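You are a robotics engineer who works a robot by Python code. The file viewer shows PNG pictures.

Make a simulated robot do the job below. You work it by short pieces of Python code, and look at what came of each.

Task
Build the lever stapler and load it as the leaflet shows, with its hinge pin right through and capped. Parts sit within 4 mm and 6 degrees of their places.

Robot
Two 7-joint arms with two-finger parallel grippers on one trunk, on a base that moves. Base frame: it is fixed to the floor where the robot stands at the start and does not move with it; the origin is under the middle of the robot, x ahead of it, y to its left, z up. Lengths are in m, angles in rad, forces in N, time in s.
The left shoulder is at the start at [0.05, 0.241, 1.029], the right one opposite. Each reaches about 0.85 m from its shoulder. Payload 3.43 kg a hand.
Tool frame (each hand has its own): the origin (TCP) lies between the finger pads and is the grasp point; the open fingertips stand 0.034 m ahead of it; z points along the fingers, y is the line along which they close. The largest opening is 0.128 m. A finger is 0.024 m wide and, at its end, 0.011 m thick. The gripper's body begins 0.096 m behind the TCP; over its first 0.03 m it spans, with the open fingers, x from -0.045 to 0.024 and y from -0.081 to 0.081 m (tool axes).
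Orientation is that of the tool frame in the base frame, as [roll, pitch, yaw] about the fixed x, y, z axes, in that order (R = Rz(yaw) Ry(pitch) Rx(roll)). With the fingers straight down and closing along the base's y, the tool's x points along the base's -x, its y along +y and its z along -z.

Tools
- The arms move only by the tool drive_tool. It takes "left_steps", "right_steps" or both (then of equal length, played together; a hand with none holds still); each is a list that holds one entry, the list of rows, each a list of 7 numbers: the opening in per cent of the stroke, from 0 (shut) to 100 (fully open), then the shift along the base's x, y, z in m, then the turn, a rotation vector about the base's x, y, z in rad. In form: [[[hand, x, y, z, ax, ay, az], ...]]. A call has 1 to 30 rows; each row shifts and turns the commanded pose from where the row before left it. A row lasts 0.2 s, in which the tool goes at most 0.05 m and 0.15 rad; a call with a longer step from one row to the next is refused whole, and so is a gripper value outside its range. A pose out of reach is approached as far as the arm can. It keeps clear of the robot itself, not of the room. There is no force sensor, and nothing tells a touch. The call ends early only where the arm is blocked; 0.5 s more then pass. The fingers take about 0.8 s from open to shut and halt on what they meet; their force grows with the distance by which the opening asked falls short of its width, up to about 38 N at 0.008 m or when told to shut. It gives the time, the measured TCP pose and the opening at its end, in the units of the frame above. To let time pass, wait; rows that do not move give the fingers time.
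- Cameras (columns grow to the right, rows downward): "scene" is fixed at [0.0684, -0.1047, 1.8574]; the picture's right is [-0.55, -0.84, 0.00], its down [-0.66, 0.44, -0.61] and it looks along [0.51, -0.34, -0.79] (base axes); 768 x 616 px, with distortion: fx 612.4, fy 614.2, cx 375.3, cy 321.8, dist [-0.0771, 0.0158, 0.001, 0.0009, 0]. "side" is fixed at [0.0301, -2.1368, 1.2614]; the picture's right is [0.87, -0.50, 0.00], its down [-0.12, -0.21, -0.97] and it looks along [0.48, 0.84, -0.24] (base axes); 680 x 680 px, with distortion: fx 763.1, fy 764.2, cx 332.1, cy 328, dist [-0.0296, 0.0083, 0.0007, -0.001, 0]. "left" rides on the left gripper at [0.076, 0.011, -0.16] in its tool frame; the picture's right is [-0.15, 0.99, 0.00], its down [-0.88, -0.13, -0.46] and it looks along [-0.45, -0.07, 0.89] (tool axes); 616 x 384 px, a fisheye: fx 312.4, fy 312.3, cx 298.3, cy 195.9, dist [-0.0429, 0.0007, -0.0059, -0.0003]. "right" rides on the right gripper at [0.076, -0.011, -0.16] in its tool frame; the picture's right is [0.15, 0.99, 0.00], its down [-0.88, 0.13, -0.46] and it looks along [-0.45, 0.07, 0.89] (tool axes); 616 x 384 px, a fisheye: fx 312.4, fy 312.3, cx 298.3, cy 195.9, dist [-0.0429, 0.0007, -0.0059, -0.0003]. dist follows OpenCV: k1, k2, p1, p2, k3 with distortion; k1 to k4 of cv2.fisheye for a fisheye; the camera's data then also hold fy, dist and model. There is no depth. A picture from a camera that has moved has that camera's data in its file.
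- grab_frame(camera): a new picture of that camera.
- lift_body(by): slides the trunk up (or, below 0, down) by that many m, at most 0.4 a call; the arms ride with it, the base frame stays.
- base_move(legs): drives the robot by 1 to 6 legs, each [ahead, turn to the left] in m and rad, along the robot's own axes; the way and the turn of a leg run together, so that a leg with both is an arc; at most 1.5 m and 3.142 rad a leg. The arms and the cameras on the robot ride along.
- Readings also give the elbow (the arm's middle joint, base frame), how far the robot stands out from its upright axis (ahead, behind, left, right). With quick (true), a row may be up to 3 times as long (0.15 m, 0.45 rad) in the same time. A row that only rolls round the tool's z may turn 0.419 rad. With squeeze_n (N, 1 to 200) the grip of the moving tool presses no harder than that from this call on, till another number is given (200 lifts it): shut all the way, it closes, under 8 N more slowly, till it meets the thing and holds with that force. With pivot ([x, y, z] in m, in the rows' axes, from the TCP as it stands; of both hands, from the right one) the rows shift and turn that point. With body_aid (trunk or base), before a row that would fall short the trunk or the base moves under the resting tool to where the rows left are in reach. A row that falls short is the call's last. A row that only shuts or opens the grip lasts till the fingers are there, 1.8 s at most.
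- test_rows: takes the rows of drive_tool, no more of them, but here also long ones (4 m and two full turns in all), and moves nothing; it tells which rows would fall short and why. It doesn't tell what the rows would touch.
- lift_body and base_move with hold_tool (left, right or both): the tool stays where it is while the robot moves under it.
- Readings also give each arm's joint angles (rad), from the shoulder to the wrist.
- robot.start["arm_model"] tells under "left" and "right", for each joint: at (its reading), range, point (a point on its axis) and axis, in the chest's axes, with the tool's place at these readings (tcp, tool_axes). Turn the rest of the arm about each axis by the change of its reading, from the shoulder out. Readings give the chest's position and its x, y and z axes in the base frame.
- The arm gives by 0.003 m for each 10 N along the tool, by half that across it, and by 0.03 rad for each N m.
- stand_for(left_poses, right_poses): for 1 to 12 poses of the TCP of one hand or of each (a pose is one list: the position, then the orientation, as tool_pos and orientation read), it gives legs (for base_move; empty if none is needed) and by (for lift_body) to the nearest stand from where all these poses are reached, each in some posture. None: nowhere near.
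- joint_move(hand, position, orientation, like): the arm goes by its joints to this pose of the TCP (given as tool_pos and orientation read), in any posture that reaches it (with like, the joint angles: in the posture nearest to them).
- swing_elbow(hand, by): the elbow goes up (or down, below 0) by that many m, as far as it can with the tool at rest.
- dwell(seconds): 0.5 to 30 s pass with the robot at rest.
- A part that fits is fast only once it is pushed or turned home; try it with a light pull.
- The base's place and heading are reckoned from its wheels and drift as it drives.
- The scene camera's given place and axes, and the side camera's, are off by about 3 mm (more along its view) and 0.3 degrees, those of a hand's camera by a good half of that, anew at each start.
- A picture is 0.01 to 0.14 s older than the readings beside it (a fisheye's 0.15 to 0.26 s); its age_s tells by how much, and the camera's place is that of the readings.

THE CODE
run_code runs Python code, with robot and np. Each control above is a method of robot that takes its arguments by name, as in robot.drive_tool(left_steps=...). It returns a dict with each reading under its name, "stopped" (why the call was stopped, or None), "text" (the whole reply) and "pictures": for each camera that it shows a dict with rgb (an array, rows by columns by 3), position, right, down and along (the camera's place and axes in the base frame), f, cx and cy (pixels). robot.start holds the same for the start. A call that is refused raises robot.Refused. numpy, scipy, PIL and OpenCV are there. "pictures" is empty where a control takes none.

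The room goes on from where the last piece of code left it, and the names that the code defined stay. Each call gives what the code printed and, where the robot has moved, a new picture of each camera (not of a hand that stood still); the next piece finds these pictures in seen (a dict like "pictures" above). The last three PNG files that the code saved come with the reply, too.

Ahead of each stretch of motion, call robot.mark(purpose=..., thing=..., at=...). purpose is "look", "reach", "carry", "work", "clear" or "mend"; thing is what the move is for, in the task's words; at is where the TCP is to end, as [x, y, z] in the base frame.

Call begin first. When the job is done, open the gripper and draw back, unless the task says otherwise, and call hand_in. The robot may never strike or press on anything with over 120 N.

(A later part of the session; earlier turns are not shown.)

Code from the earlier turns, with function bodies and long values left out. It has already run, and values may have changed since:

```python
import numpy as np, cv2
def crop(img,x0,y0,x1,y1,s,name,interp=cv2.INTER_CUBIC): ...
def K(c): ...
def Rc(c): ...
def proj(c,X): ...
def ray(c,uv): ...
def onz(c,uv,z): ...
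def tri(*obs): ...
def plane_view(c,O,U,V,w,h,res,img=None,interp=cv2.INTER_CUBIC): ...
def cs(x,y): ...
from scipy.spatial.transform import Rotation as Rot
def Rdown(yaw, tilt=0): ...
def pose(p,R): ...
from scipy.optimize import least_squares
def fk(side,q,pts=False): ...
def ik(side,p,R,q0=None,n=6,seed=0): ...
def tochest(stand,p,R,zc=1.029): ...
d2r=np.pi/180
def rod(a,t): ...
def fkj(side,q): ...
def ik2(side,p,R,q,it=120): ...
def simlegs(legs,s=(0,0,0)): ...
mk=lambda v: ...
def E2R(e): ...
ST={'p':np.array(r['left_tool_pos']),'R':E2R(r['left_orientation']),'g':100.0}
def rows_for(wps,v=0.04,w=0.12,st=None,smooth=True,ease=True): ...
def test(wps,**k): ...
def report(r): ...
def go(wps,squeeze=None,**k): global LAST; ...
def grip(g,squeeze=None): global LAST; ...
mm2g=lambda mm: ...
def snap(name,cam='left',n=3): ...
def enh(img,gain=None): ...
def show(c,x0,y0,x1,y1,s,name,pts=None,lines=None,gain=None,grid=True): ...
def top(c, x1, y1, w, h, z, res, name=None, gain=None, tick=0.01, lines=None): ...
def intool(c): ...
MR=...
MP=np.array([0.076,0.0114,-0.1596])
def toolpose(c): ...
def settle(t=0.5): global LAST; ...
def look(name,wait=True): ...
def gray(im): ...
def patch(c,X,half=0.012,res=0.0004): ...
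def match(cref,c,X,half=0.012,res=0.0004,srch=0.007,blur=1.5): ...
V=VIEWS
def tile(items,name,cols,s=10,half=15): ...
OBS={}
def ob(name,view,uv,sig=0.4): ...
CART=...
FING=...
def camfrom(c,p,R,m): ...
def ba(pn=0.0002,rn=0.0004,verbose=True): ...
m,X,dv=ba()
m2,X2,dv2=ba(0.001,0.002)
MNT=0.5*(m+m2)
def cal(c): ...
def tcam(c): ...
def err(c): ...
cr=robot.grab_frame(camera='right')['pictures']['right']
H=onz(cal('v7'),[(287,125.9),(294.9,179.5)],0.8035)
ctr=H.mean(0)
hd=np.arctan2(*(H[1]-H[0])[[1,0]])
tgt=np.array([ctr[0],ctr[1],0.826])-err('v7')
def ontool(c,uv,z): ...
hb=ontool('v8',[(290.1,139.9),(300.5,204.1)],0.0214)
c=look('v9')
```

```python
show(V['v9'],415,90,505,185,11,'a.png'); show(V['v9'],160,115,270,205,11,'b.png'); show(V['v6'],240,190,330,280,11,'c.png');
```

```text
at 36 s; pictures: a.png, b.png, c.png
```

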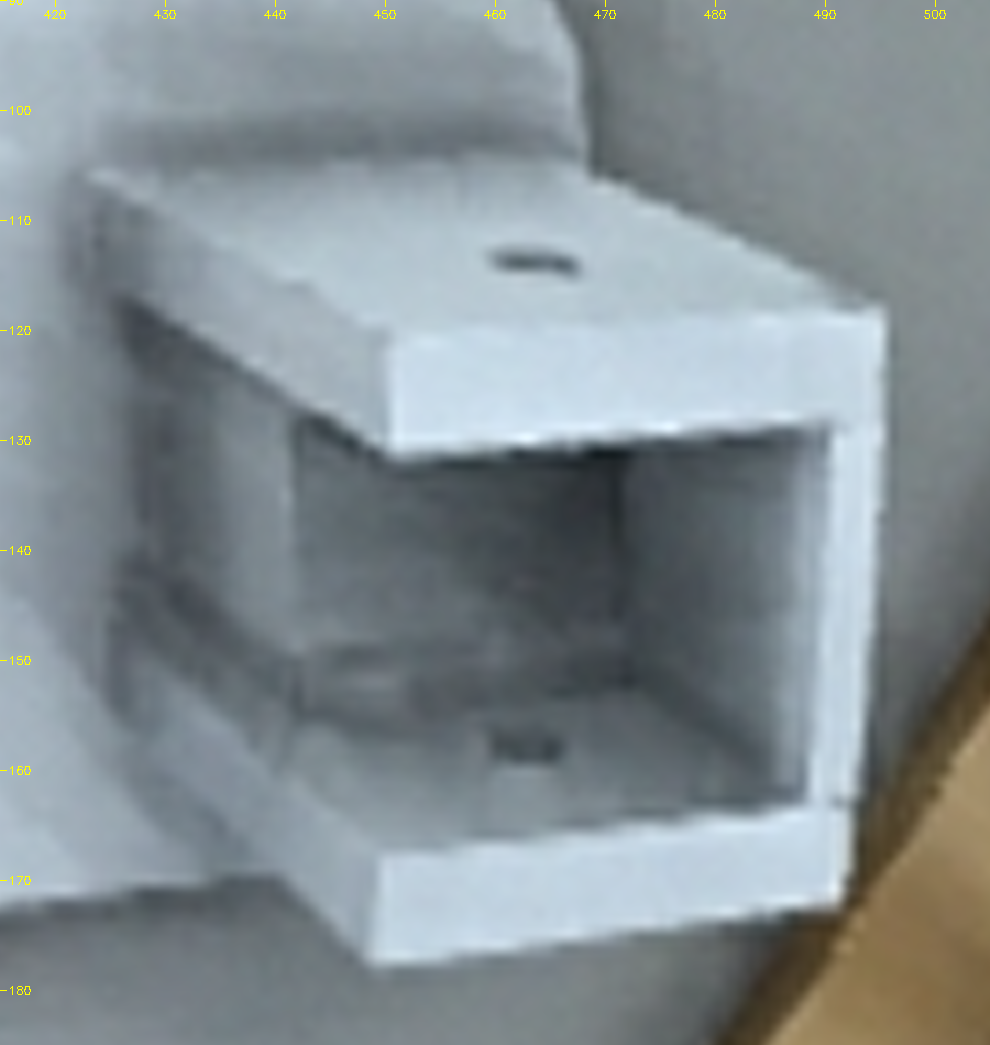

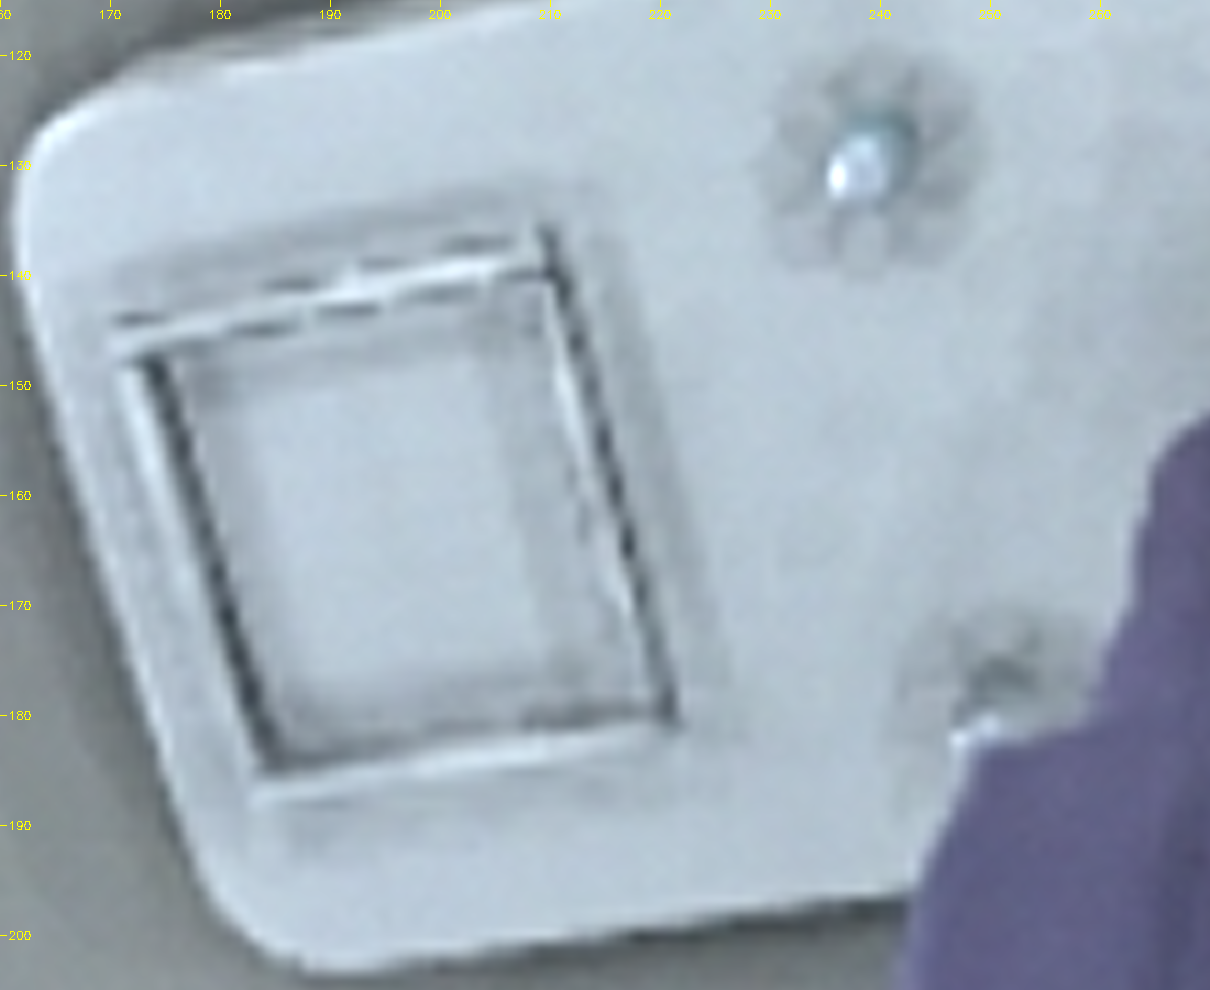

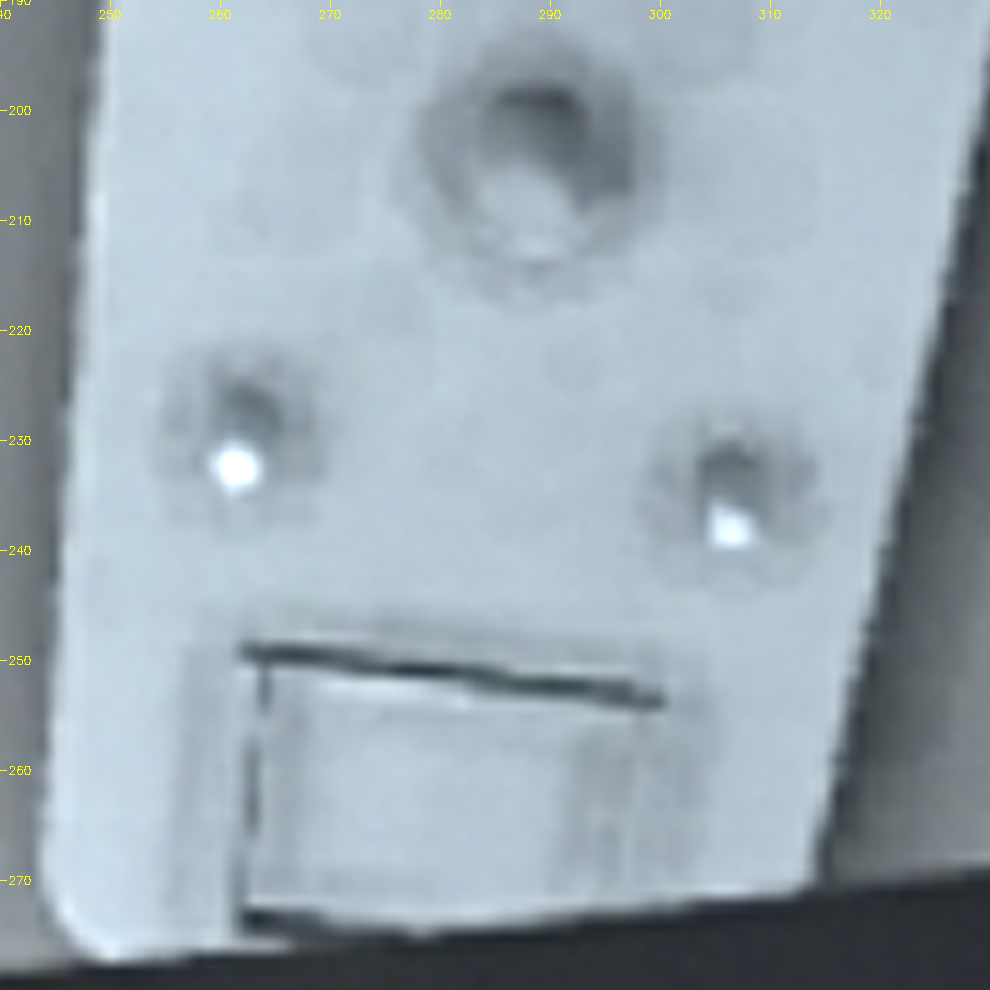

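```python
ob('In','v8',match(V['v6'],V['v8'],np.array([*CART['In'],0.786]),srch=0.012)[0],0.4)
for n in ['nOF','nIF','fIF','fOF','nOR','sp']: OBS.pop(n,None)
DIM=dict(zc=0.855,uF=0.021,uR=-0.019,wo=0.0205,wi=0.013,zp=0.838,up=0.172,zpg=0.808,us=0.137,zs=0.818,r0=0.197,r1=0.229,rw=0.019,rwi=0.017,zr=0.798,zt=0.797,pw=0.038)
def mpts(d):
    return dict(nOF=(d['uF'],-d['wo'],d['zc']),nIF=(d['uF'],-d['wi'],d['zc']),fIF=(d['uF'],d['wi'],d['zc']),fOF=(d['uF'],d['wo'],d['zc']),nOR=(d['uR'],-d['wo'],d['zc']),fOR=(d['uR'],d['wo'],d['zc']),
      hn=(0,-d['wo'],d['zp']),hf=(0,d['wi'],d['zp']),hni=(0,-d['wi'],d['zp']),hfo=(0,d['wo'],d['zp']),pn=(d['up'],-0.022,d['zpg']),pf=(d['up'],0.022,d['zpg']),sp=(d['us'],0,d['zs']),
      r0n=(d['r0'],-d['rw'],d['zr']),r0f=(d['r0'],d['rw'],d['zr']),r1n=(d['r1'],-d['rwi'],d['zr']),r1f=(d['r1'],d['rwi'],d['zr']),nOFb=(d['uF'],-d['wo'],d['zt']))
def b2w(B,p):
    p=np.array(p,float); c_,s_=np.cos(B[2]),np.sin(B[2])
    return np.stack([B[0]+c_*p[...,0]-s_*p[...,1],B[1]+s_*p[...,0]+c_*p[...,1],p[...,2]],-1)
def w2b(B,p):
    p=np.array(p,float); c_,s_=np.cos(B[2]),np.sin(B[2]); x=p[...,0]-B[0]; y=p[...,1]-B[1]
    return np.stack([c_*x+s_*y,-s_*x+c_*y,p[...,2]],-1)
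BOBS={'v1':(0,dict(nIF=(319.2,143),fIF=(321.7,177.2),fOF=(322.8,186.7),fOR=(372.7,181.3),nOR=(371.7,129.3),hn=(342.3,126),hf=(344.5,167.2),sp=(188.3,160.2),pn=(154.8,141.6),r0n=(136.3,144.7),r0f=(147.3,182.3),r1n=(112.8,153),r1f=(121.3,183.5))),
'v3':(1,dict(nOF=(248.3,108.3),nIF=(260.5,106.2),fIF=(305.8,100),fOF=(319.5,98.3),fOR=(311.4,33.6),sp=(305.5,233.3),pn=(286.3,260.8),pf=(333.5,256))),
'v5':(2,dict(nOF=(221.7,99.8),nIF=(238.7,96.7),fIF=(305.6,83.9),fOF=(324.8,82.4),nOR=(204.9,9.5),sp=(308.3,262.7),hni=(238.3,49.3))),
'v6':(2,dict(nOF=(279,80.4),nIF=(290.8,80.6),fIF=(330.8,87.8),fOF=(342.3,88.6),nOR=(286.8,22.7),fOR=(352.2,32.9),sp=(288,209.3),pn=(261.5,232.3),pf=(306.4,238),r0n=(262,249),r0f=(300.3,253.8),r1n=(262.3,273))),
'v9':(2,dict(nOF=(450.2,119.8),nIF=(450.3,131.8),fIF=(449.6,167.8),fOF=(448.7,177.8),fOR=(491.7,172),nOR=(495.6,118.3),hn=(463.8,113.7),hf=(462.8,157.9),nOFb=(423,105.8),pn=(238,130.3),r0n=(209.5,136),r0f=(221,181),r1n=(174,147.5),r1f=(184.8,185)))}
EDG={'v5':[(-1,(220,113)),(-1,(260,270)),(1,(346.3,70)),(1,(362.3,262))],'v6':[(-1,(267,40)),(-1,(247.8,210)),(1,(357,60)),(1,(322,234))],'v9':[(1,(220,199)),(1,(360,179.3)),(1,(420,172.3))]}
BS=np.array([[0.94,-0.41,-66*d2r],[0.945,-0.43,-67*d2r],[0.886,-0.357,-62*d2r]])
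def avgpose(c):
    p,R=toolpose(c)
    return p,R
def ba2(pn=0.0005,rn=0.0012):
    names=[n for n in OBS if len(OBS[n])>1]; views=sorted({v for n in names for v in OBS[n]}|set(BOBS)); dk=list(DIM)
    TP={v:avgpose(V[v]) for v in views}
    X0=np.array([tri(*[(V[v],o[0]) for v,o in OBS[n].items()])[0] for n in names]); nv=len(views); nb=len(BS)
    def unpack(x):
        i=7+6*nv; j=i+3*len(names); k=j+3*nb
        return x[:6],x[6],x[7:i].reshape(-1,6),x[i:j].reshape(-1,3),x[j:k].reshape(-1,3),dict(zip(dk,x[k:]))
    def f(x,det=False):
        m,gap,dv,X,Bs,d=unpack(x); res=[]; out={}; mp=mpts(d)
        for i,v in enumerate(views):
            c=camfrom(V[v],TP[v][0]+dv[i,:3],Rot.from_rotvec(dv[i,3:]).as_matrix()@TP[v][1],m)
            idx=[j for j,n in enumerate(names) if v in OBS[n]]
            if idx:
                e=proj(c,X[idx])-np.array([OBS[names[j]][v][0] for j in idx])
                res.append((e/np.array([OBS[names[j]][v][1] for j in idx])[:,None]).ravel())
            if v in BOBS:
                bi,o=BOBS[v]; e=proj(c,b2w(Bs[bi],[mp[n] for n in o]))-np.array(list(o.values())); out[v]=dict(zip(o,np.round(e,1).tolist())); res.append(e.ravel()/0.4)
                if v in EDG:
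                    q=w2b(Bs[bi],onz(c,[a[1] for a in EDG[v]],d['zt'])); e=q[:,1]-d['pw']*np.array([a[0] for a in EDG[v]]); out[v]['edge']=np.round(e*1e3,1).tolist(); res.append(e/0.0005)
        c=camfrom(V['v1'],np.zeros(3),np.eye(3),m)
        e=proj(c,[[0.012*sx,sy*(V[v]['open']/2+gap),0.034] for v,sx,sy,uv in FING])-np.array([a[3] for a in FING])
        e2=ontool_m(c,[(290.1,139.9),(300.5,204.1)],0.0214)[:,1]
        res+= [e.ravel()/0.6,e2/0.0002,m[:3]/0.002,m[3:]/0.003,[gap/0.001],(dv[:,:3]/pn).ravel(),(dv[:,3:]/rn).ravel()]
        return out if det else np.concatenate(res)
    s=least_squares(f,np.r_[np.zeros(7+6*nv),X0.ravel(),BS.ravel(),[DIM[k] for k in dk]],x_scale=0.001,loss='soft_l1',f_scale=2); m,gap,dv,X,Bs,d=unpack(s.x)
    cov=np.linalg.inv(s.jac.T@s.jac); sd=np.sqrt(np.diag(cov))
    print('cost',round(s.cost,1),len(s.fun),'mount mm',np.round(m[:3]*1e3,2),'deg',np.round(m[3:]/d2r,3),'gap',round(gap*1e3,2),'sd',np.round(sd[:6]*1e3,2))
    o=f(s.x,True)
    for i,v in enumerate(views): print(v,np.round(dv[i]*1e3,1),o.get(v,''))
    print({k:(round(d[k]*1e3,1),round(sd[-len(dk)+i]*1e3,1)) for i,k in enumerate(dk)}); print(Bs*[1,1,1/d2r])
    return m,dict(zip(names,X)),dict(zip(views,dv)),Bs,d
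ontool_m=lambda c,uv,z: onz(c,uv,z)
m,X,dv,Bs,d=ba2(); print(X['h1'],X['h2'],X['kw'])
```

```text
cost 58.7 294 mount mm [-0.92  0.94  2.05] deg [-0.223 -0.003 -0.072] gap 0.95 sd [0.48 0.31 0.97 1.32 1.55 1.43]
v0 [-0.   0.3  0.1  0.8  0.1 -0. ] 
v1 [ 0.1  0.1 -0.2  0.3  0.1 -0.2] {'nIF': [-0.1, 0.4], 'fIF': [0.2, -0.1], 'fOF': [-0.2, -0.5], 'fOR': [-0.1, 0.3], 'nOR': [0.0, -0.2], 'hn': [0.0, -0.2], 'hf': [0.1, 0.0], 'sp': [-0.1, 0.4], 'pn': [0.2, 0.0], 'r0n': [0.5, 0.4], 'r0f': [-0.2, -0.3], 'r1n': [-0.4, -0.0], 'r1f': [0.2, -0.4]}
v3 [ 0.2 -0.4 -0.5  0.1  0.1  0.5] {'nOF': [0.0, -0.1], 'nIF': [0.5, 0.0], 'fIF': [0.4, -0.0], 'fOF': [-0.3, 0.2], 'fOR': [-0.5, 0.0], 'sp': [0.2, -0.1], 'pn': [-0.2, 0.0], 'pf': [-0.2, -0.3]}
v4 [-0.  -0.6  0.4 -0.3  0.5  0.6] 
v5 [ 0.6  1.  -0.3 -0.4  0.5  0.4] {'nOF': [-0.2, -0.3], 'nIF': [0.8, -0.9], 'fIF': [0.2, 0.9], 'fOF': [0.2, -0.0], 'nOR': [-0.1, -0.1], 'sp': [-0.0, -0.3], 'hni': [-0.4, 0.1], 'edge': [0.2, 0.2, 0.2, 0.7]}
v6 [-0.7 -0.5  0.4  0.  -0.6 -1.5] {'nOF': [-0.3, -0.7], 'nIF': [-0.5, 0.6], 'fIF': [-0.0, -0.5], 'fOF': [-0.2, 0.7], 'nOR': [0.4, -0.1], 'fOR': [-0.2, 0.3], 'sp': [0.2, 0.4], 'pn': [0.2, 0.2], 'pf': [0.0, -0.0], 'r0n': [-0.1, 0.2], 'r0f': [0.4, 0.1], 'r1n': [-0.2, 0.4], 'edge': [0.2, -0.2, -0.1, 0.2]}
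v7 [-0.5 -0.1  0.  -0.1  0.2 -0.7] 
v8 [ 0.3  0.   0.  -0.  -0.1  0.5] 
v9 [-0.   0.5  0.2  0.1  0.1  0.3] {'nOF': [0.3, 0.7], 'nIF': [0.2, -0.3], 'fIF': [-0.2, 0.3], 'fOF': [0.1, 0.2], 'fOR': [-0.0, -0.1], 'nOR': [-0.1, -0.4], 'hn': [0.0, 0.1], 'hf': [-0.2, -0.2], 'nOFb': [-0.1, -0.3], 'pn': [-0.2, 0.4], 'r0n': [-0.0, 0.2], 'r0f': [0.1, 0.4], 'r1n': [-0.0, -0.5], 'r1f': [0.2, -0.8], 'edge': [-0.3, -0.5, 0.4]}
{'zc': (np.float64(848.9), np.float64(1.0)), 'uF': (np.float64(19.9), np.float64(0.2)), 'uR': (np.float64(-19.9), np.float64(0.2)), 'wo': (np.float64(21.4), np.float64(0.1)), 'wi': (np.float64(13.6), np.float64(0.1)), 'zp': (np.float64(833.3), np.float64(1.1)), 'up': (np.float64(169.5), np.float64(0.8)), 'zpg': (np.float64(806.7), np.float64(1.3)), 'us': (np.float64(137.4), np.float64(0.8)), 'zs': (np.float64(811.9), np.float64(1.4)), 'r0': (np.float64(195.2), np.float64(0.8)), 'r1': (np.float64(228.8), np.float64(1.0)), 'rw': (np.float64(20.3), np.float64(0.2)), 'rwi': (np.float64(17.5), np.float64(0.2)), 'zr': (np.float64(799.7), np.float64(1.3)), 'zt': (np.float64(797.6), np.float64(1.3)), 'pw': (np.float64(37.8), np.float64(0.3))}
[[  0.9421  -0.4198 -66.7955]
 [  0.9512  -0.4333 -66.8414]
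 [  0.8874  -0.3583 -61.8502]]
[ 0.7576 -0.22    0.8016] [ 0.8002 -0.2322  0.8016] [ 0.7632 -0.527   0.7878]
at 36 s; pictures: none, as the robot has not moved
```

```python
MNT=m.copy(); DIM.update(d); BS=Bs.copy(); B=Bs[2].copy()
def onplane(c,uv,p0,nrm):
    v=ray(c,uv); t=((np.array(p0)-c['position'])@nrm)/(v@nrm); return (c['position']+v*t[:,None]).squeeze()
tb=ontool('v9',[(287.7,122.6),(300,218)],0.0233); print(tb, onplane(tcam('v9'),[(288,117.7)],tb[0],np.array([1.,0,0])))
hb=ontool('v9',[(290.1,139.9),(300.5,204.1)],0.0233); print(hb,np.linalg.norm(hb[0]-hb[1]))
def Rb(dyaw,tilt=0): return Rdown(B[2]+dyaw*d2r,tilt*d2r)
R=Rb(90); off=R@np.array([hb[:,0].mean(),hb[:,1].mean(),0])
tgt=b2w(B,[DIM['up'],0,0.848])-off-np.array([0,0.0003,0.0003]); print(tgt)
go([(tgt+[0,0,0.008],R),(tgt,)],v=0.02)
c=look('v10')
def base_lines(B,d=None):
    d=d or DIM; L=[]
    L.append([(d['uF'],-d['wo'],d['zc']),(d['uR'],-d['wo'],d['zc']),(d['uR'],d['wo'],d['zc']),(d['uF'],d['wo'],d['zc']),(d['uF'],d['wi'],d['zc'])])
    L.append([(d['uF'],-d['wo'],d['zc']),(d['uF'],-d['wi'],d['zc'])])
    for s_ in(-1,1): L.append([(u,s_*d['pw'],d['zt']) for u in np.linspace(-0.01,0.23,9)])
    L.append([(d['r0'],-d['rw'],d['zr']),(d['r0'],d['rw'],d['zr'])]); L.append([(d['r1'],-d['rwi'],d['zr']),(d['r1'],d['rwi'],d['zr'])])
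    return [b2w(B,l) for l in L]
mp=mpts(DIM)
show(cal(c),190,90,370,240,7,'a.png',pts=b2w(B,[mp[k] for k in ['pn','pf','sp']]),lines=base_lines(B));
show(cal(c),270,110,360,200,12,'b.png');
```

```text
[[ 0.0326  0.0004  0.0233]
 [-0.0333 -0.0019  0.0233]] [0.0326 0.0002 0.0368]
[[ 0.0217  0.0001  0.0233]
 [-0.0228  0.      0.0233]] 0.04445915050917189
[ 0.9668 -0.5084  0.8477]
t 37.1 stop None p [ 0.9674 -0.5078  0.8473] err mm [ 0.6  0.6 -0.4] rot deg [-0.06  0.03 -0.21] open 0.0129 q [1.742, 0.707, -2.051, 1.396, 1.773, -1.234, 1.473] el [0.7913, -0.2803, 1.1764]
v10 cam-tool [ 0.9678 -0.5086  0.8478] err mm [ 0.9 -0.2  0.1] rot [-0.11 -0.01 -0.07] open 0.0129
at 38 s; pictures: scene, left, side, a.png, b.png
```

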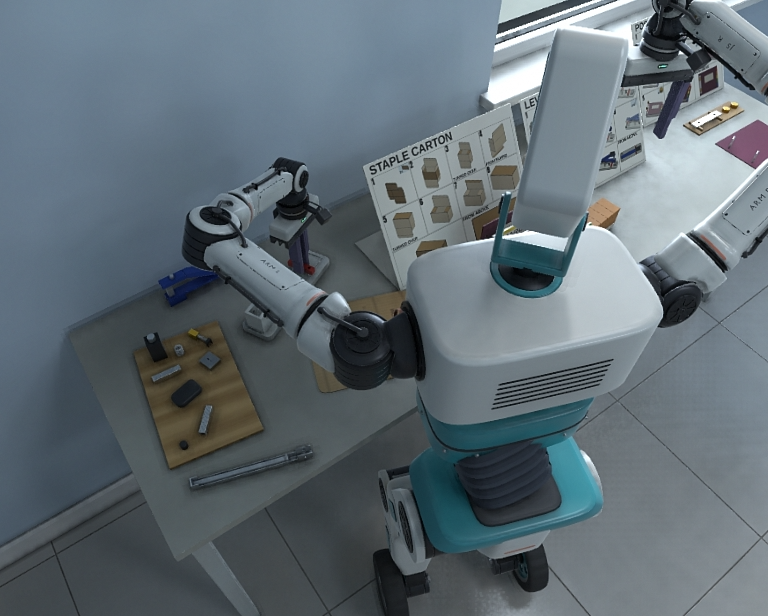

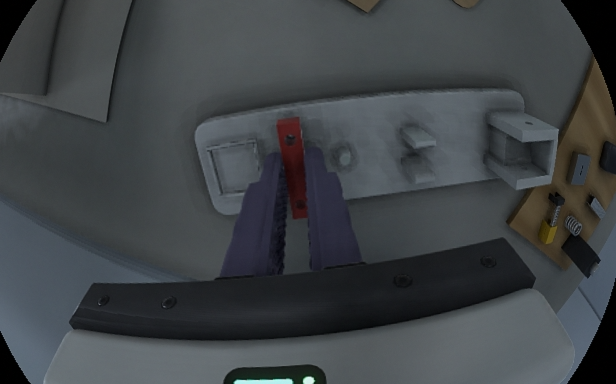

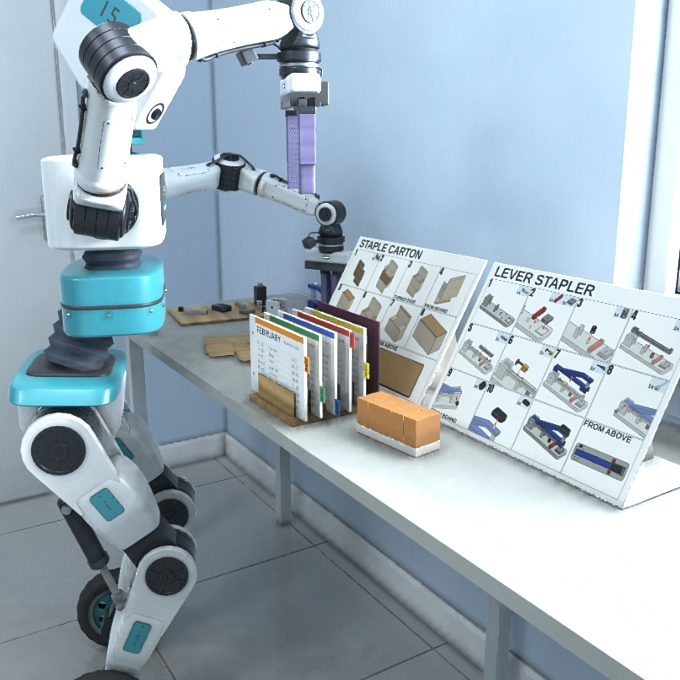

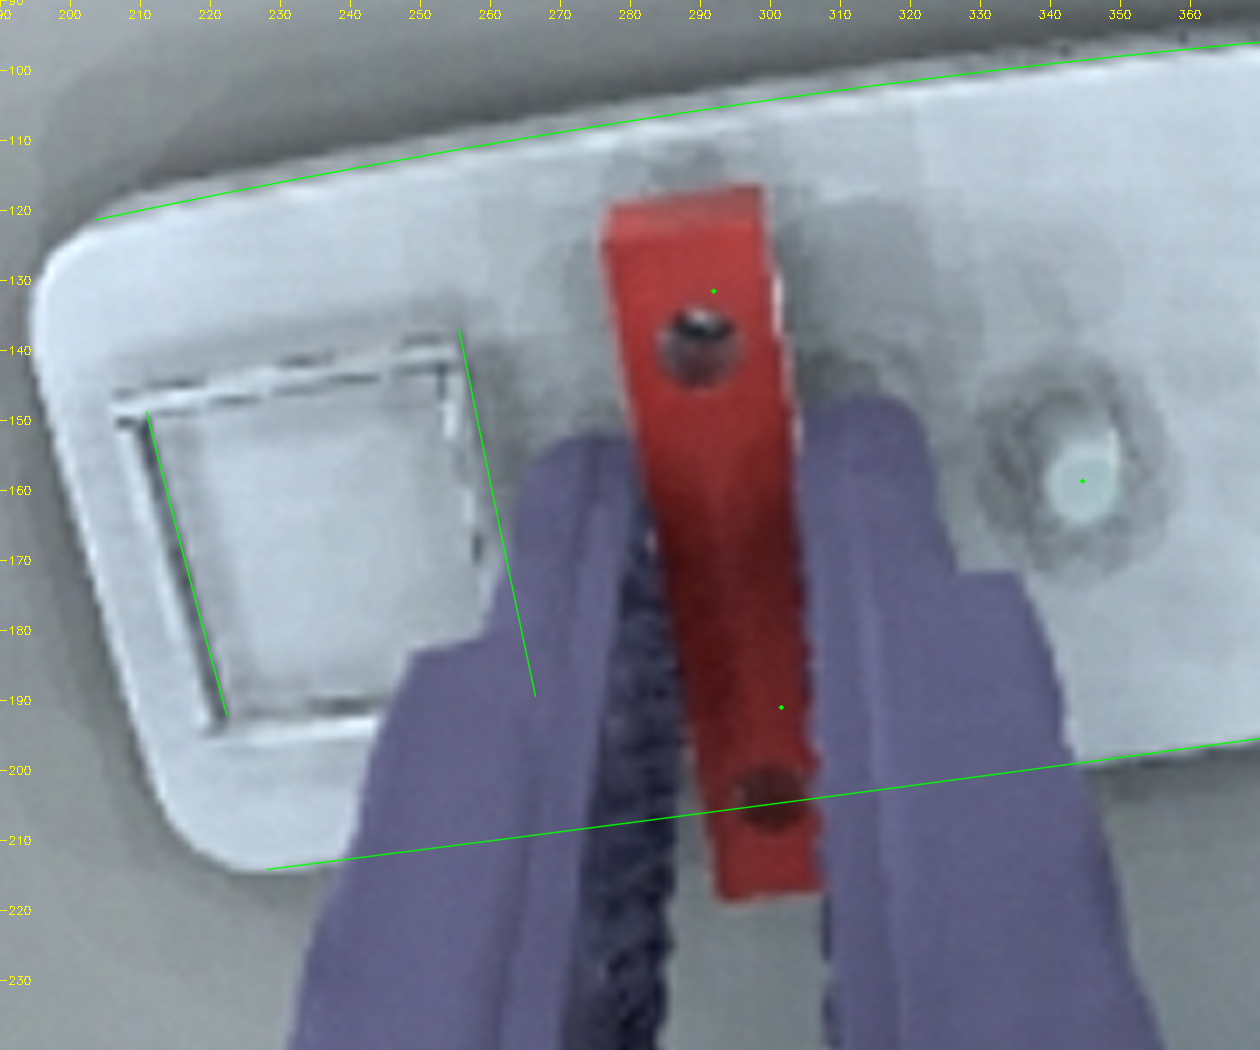

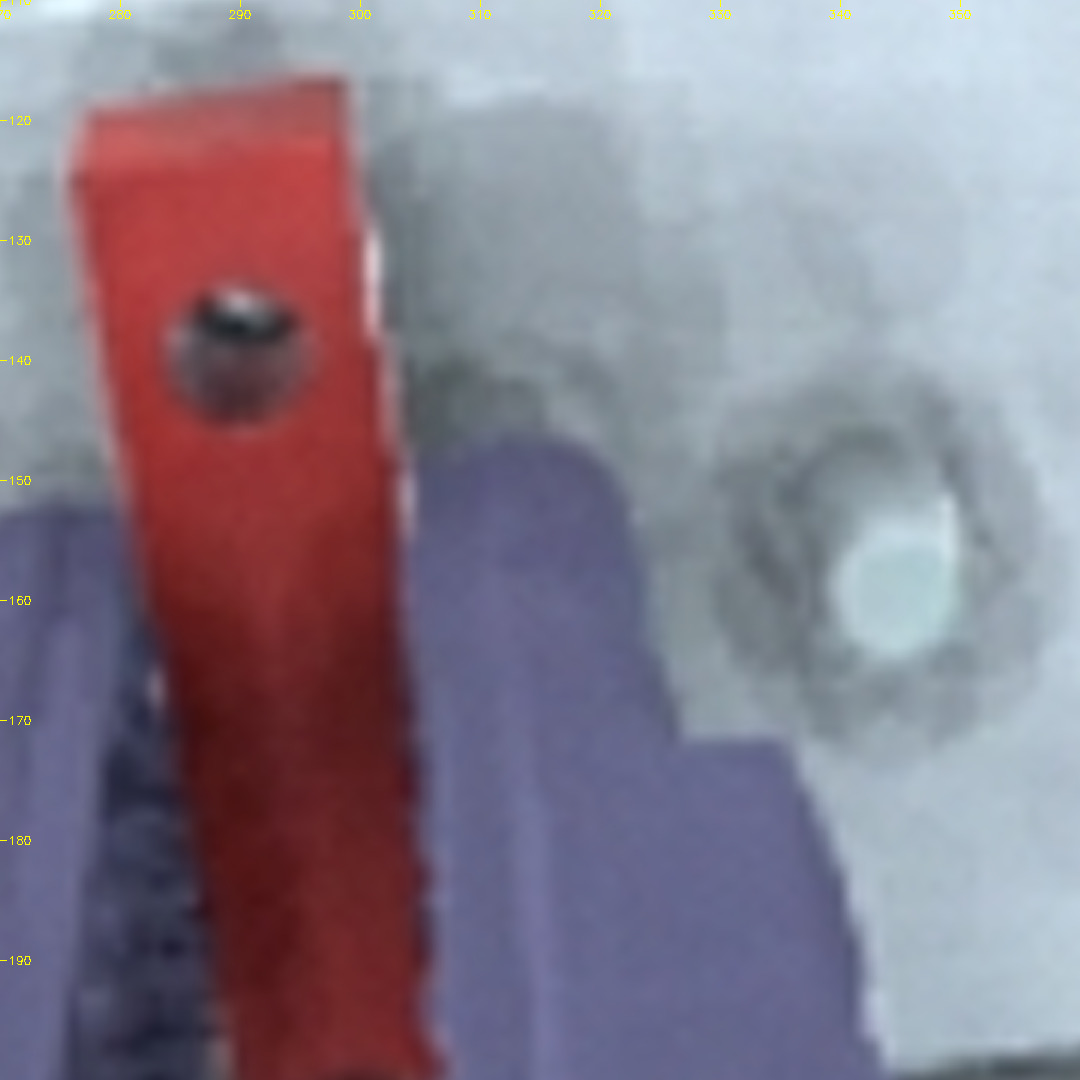

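```python
av=lambda B:np.array([np.cos(B[2]),np.sin(B[2]),0]); nv_=lambda B:np.array([-np.sin(B[2]),np.cos(B[2]),0])
p=ST['p']-0.0007*av(B)-0.0002*nv_(B)
go([([p[0],p[1],0.845],),([p[0],p[1],0.8325],)],v=0.005,smooth=False)
c=look('v11')
show(cal(c),190,90,370,240,7,'a.png',pts=b2w(B,[mp[k] for k in ['pn','pf','sp']]),lines=base_lines(B));
```

```text
t 38.9 stop None p [ 0.9657 -0.5082  0.8347] err mm [-0.6 -0.3  2.2] rot deg [-0.18 -0.22 -0.16] open 0.0129 q [1.714, 0.707, -2.053, 1.393, 1.756, -1.208, 1.477] el [0.7912, -0.2827, 1.1716]
v11 cam-tool [ 0.9652 -0.5072  0.8362] err mm [-1.2  0.6  3.7] rot [-0.17 -0.22  0.02] open 0.0129
at 39 s; pictures: scene, left, side, a.png
```

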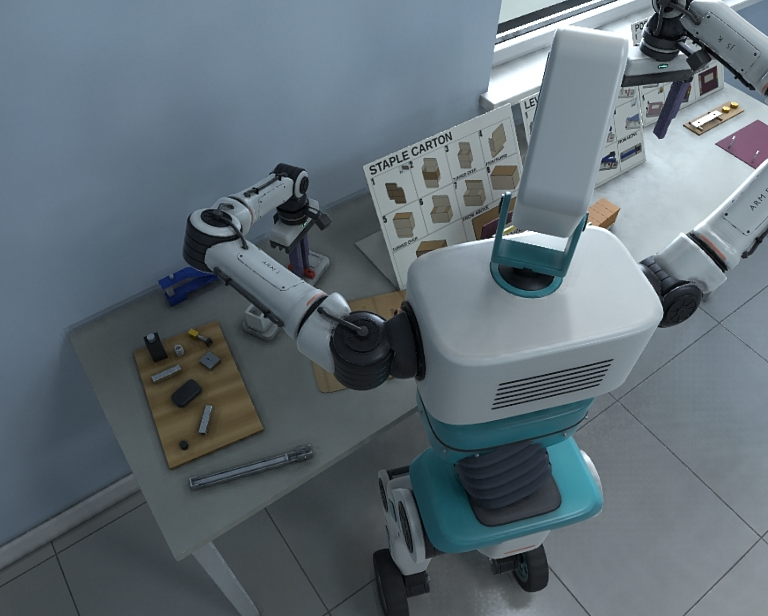

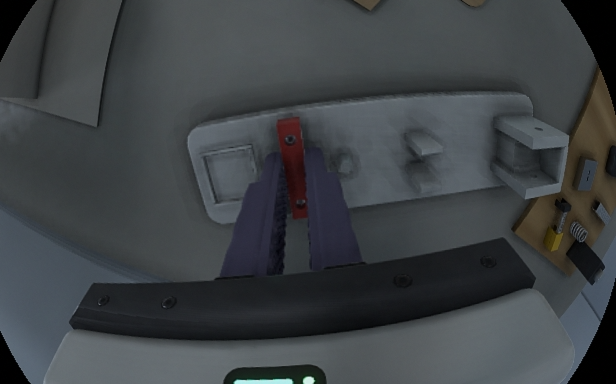

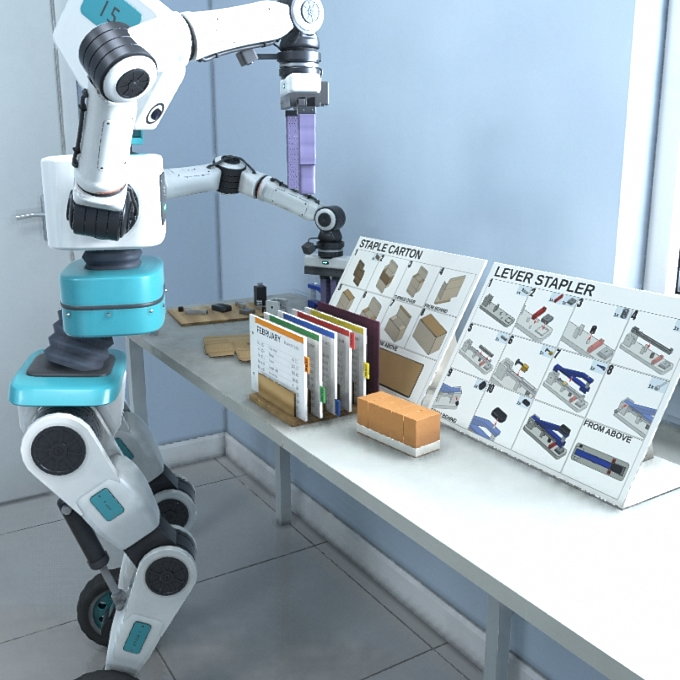

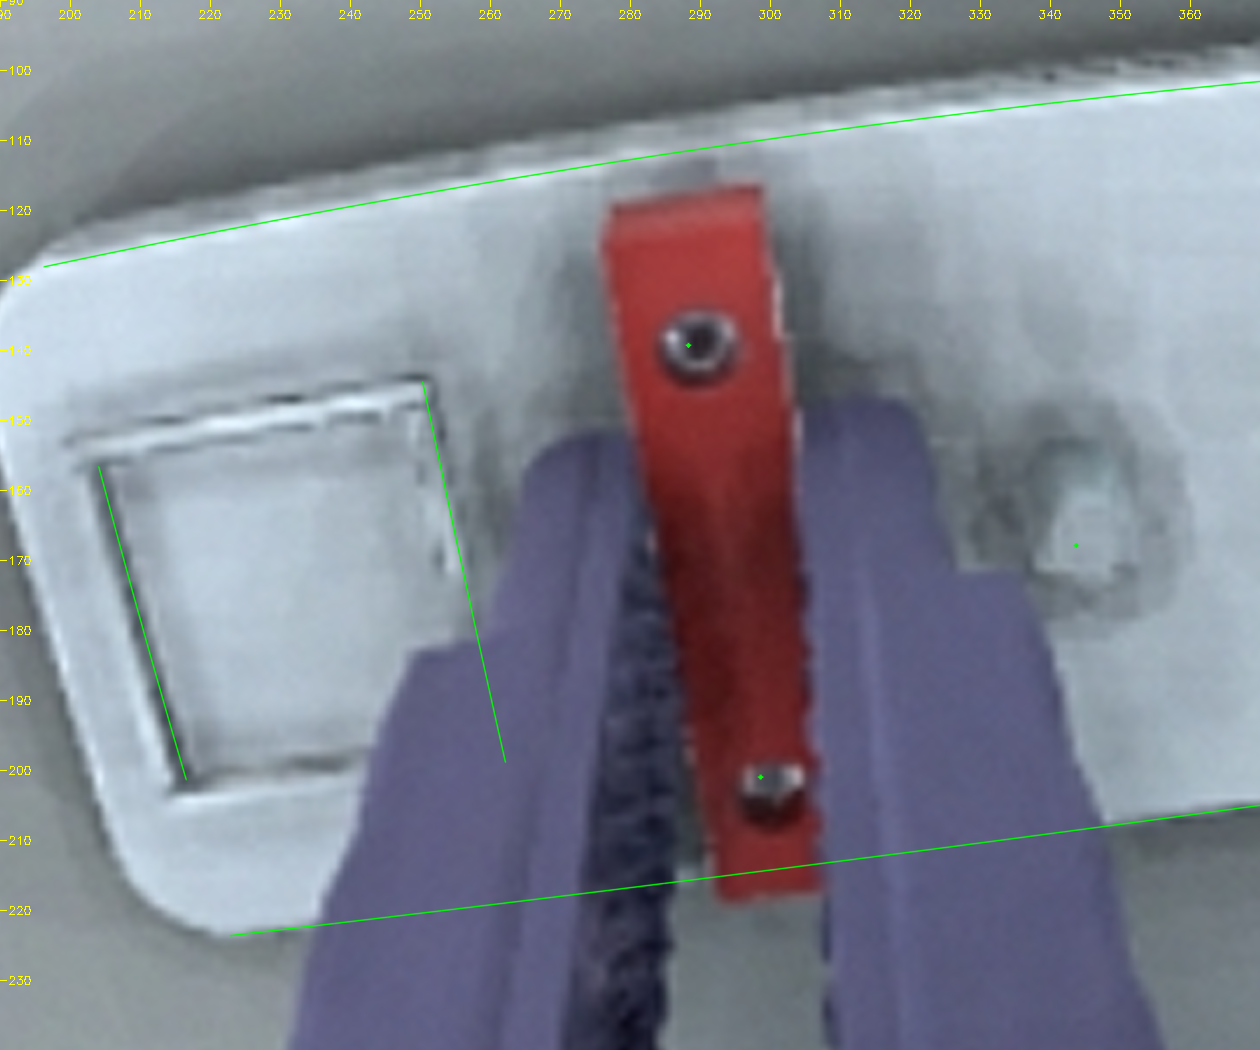

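```python
robot.mark(purpose='work',thing='red bar',at=[float(p[0]),float(p[1]),0.834])
go([([p[0],p[1],0.8285],)],v=0.004)
c=look('v12')
def flow(a,b,box):
    x0,y0,x1,y1=box; A=gray(V[a]['f32'])[y0:y1,x0:x1]; Bb=gray(V[b]['f32'])[y0:y1,x0:x1]
    W=np.eye(2,3,dtype=np.float32); cc,W=cv2.findTransformECC(A,Bb,W,cv2.MOTION_TRANSLATION,(3,100,1e-6),None,3); return np.round(W[:,2],2),round(cc,3)
for box in [(185,120,250,230),(490,100,575,200),(275,112,305,150)]: print(flow('v11','v12',box))
show(cal(c),190,90,370,240,7,'a.png');
```

```text
t 40.0 stop None p [ 0.9658 -0.5082  0.8346] err mm [-0.5 -0.3  6.1] rot deg [-0.13 -0.07 -0.16] open 0.0129 q [1.71, 0.703, -2.051, 1.386, 1.758, -1.211, 1.471] el [0.7942, -0.2822, 1.1709]
v12 cam-tool [ 0.9652 -0.5073  0.8362] err mm [-1.1  0.5  7.7] rot [-0.09 -0.15  0.01] open 0.0129
(array([-0.02,  0.04], dtype=float32), 0.998)
(array([-0.19, -0.23], dtype=float32), 0.988)
(array([0.01, 0.05], dtype=float32), 0.997)
at 40 s; pictures: scene, side, a.png
```

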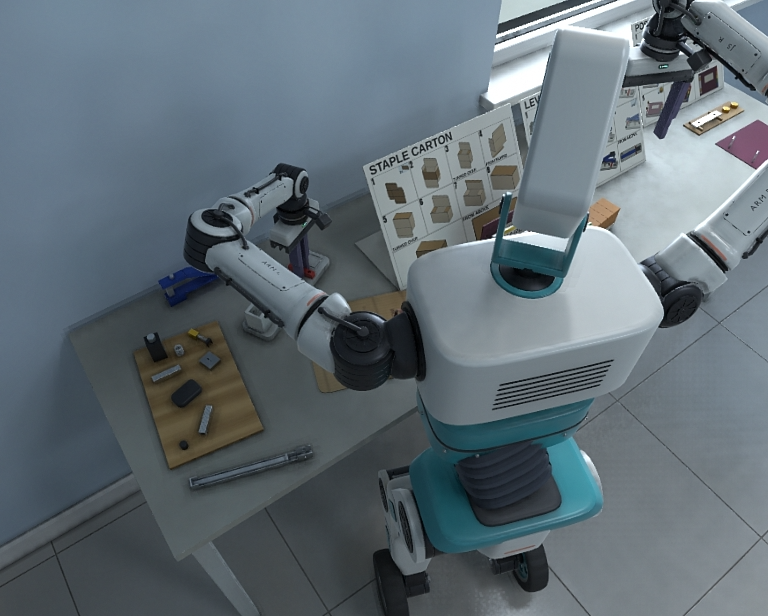

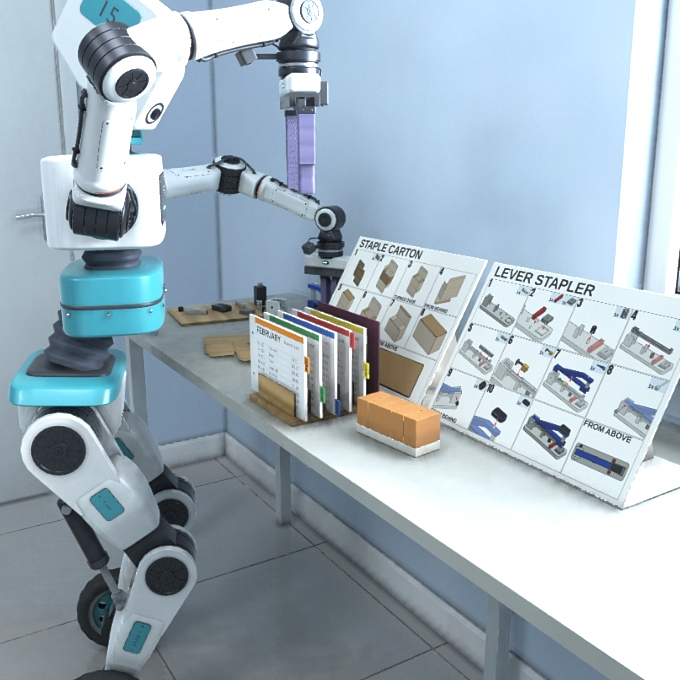

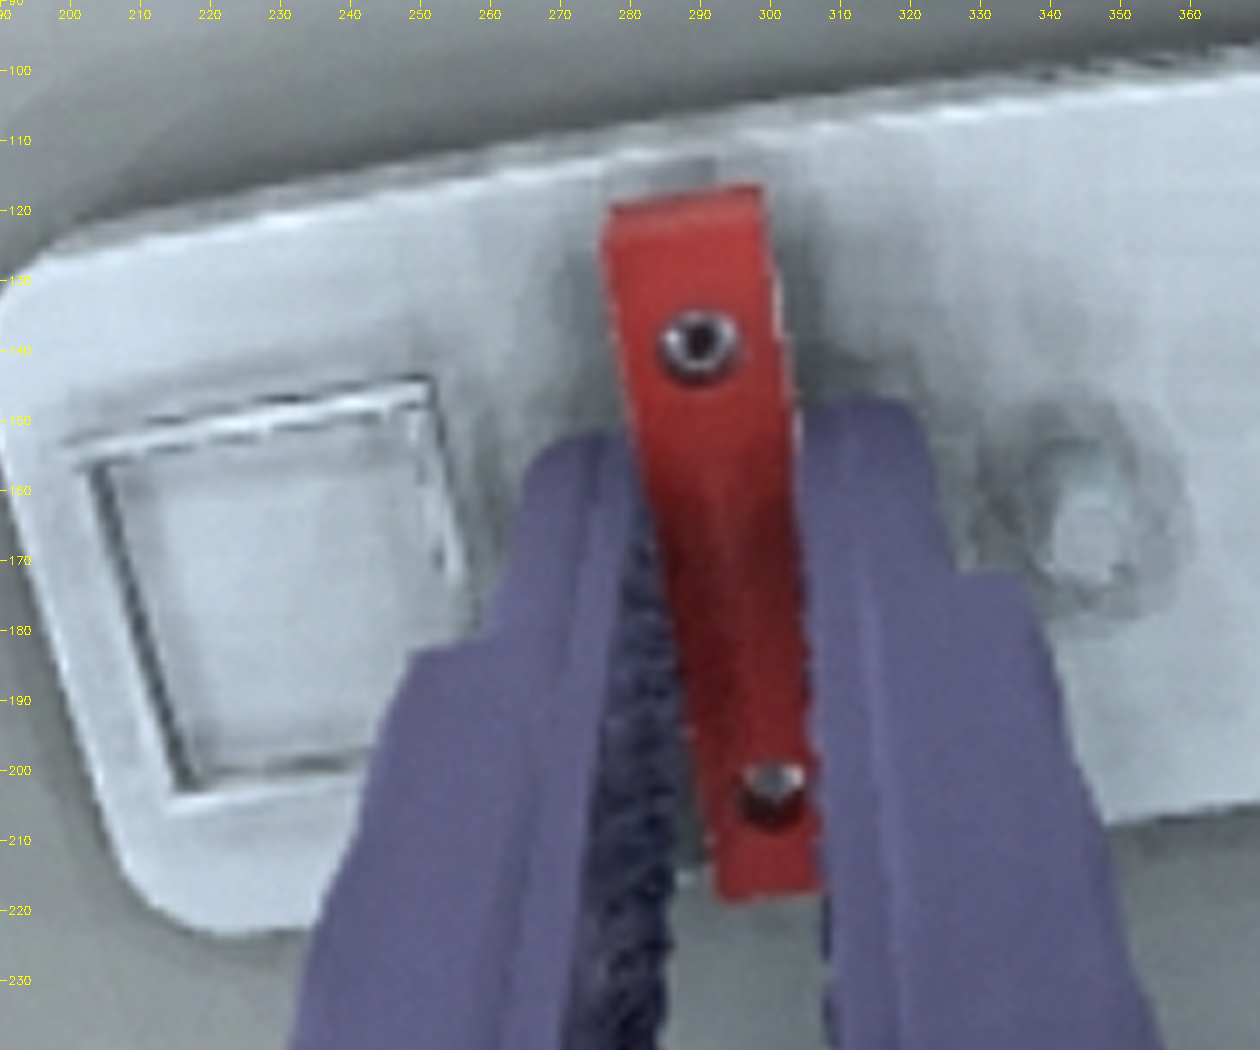

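```python
robot.mark(purpose='clear',thing='red bar',at=[float(p[0]),float(p[1]),0.875])
go([([p[0],p[1],0.835],)],v=0.01)
grip(mm2g(25))
robot.mark(purpose='reach',thing='anvil',at=[0.867,-0.222,0.825])
go([([p[0],p[1],0.875],),([0.93,-0.42,0.905],Rdown(24*d2r),mm2g(40)),([0.875,-0.26,0.895],Rdown(19*d2r),mm2g(50)),([0.867,-0.222,0.868],Rdown(18*d2r),mm2g(50))])
c=look('v13'); show(c,220,80,420,270,6,'a.png');
top(cal(c),0.98,-0.11,0.18,0.18,0.797,0.00018,'b.png');
```

```text
t 40.9 stop None p [ 0.9659 -0.5083  0.8348] err mm [-0.4 -0.4 -0.2] rot deg [-0.08 -0.17 -0.16] open 0.0129 q [1.714, 0.705, -2.049, 1.393, 1.756, -1.215, 1.477] el [0.7917, -0.2811, 1.1711]
t 42.1 stop None p [ 0.9657 -0.5086  0.8352] err mm [-0.6 -0.7  0.2] rot deg [-0.08 -0.17 -0.16] open 0.0246 q [1.714, 0.705, -2.049, 1.393, 1.754, -1.213, 1.478] el [0.7917, -0.2811, 1.1711]
t 44.6 stop None p [ 0.8645 -0.2232  0.8685] err mm [-2.5 -1.2  0.5] rot deg [ 0.2   0.06 -0.15] open 0.0499 q [1.908, 1.649, -2.025, 1.85, 1.51, -1.466, 0.885] el [0.6024, -0.0777, 1.137]
v13 cam-tool [ 0.8649 -0.2227  0.8701] err mm [-2.1 -0.7  2.1] rot [0.03 0.07 0.02] open 0.0499
at 45 s; pictures: scene, left, side, a.png, b.png
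```

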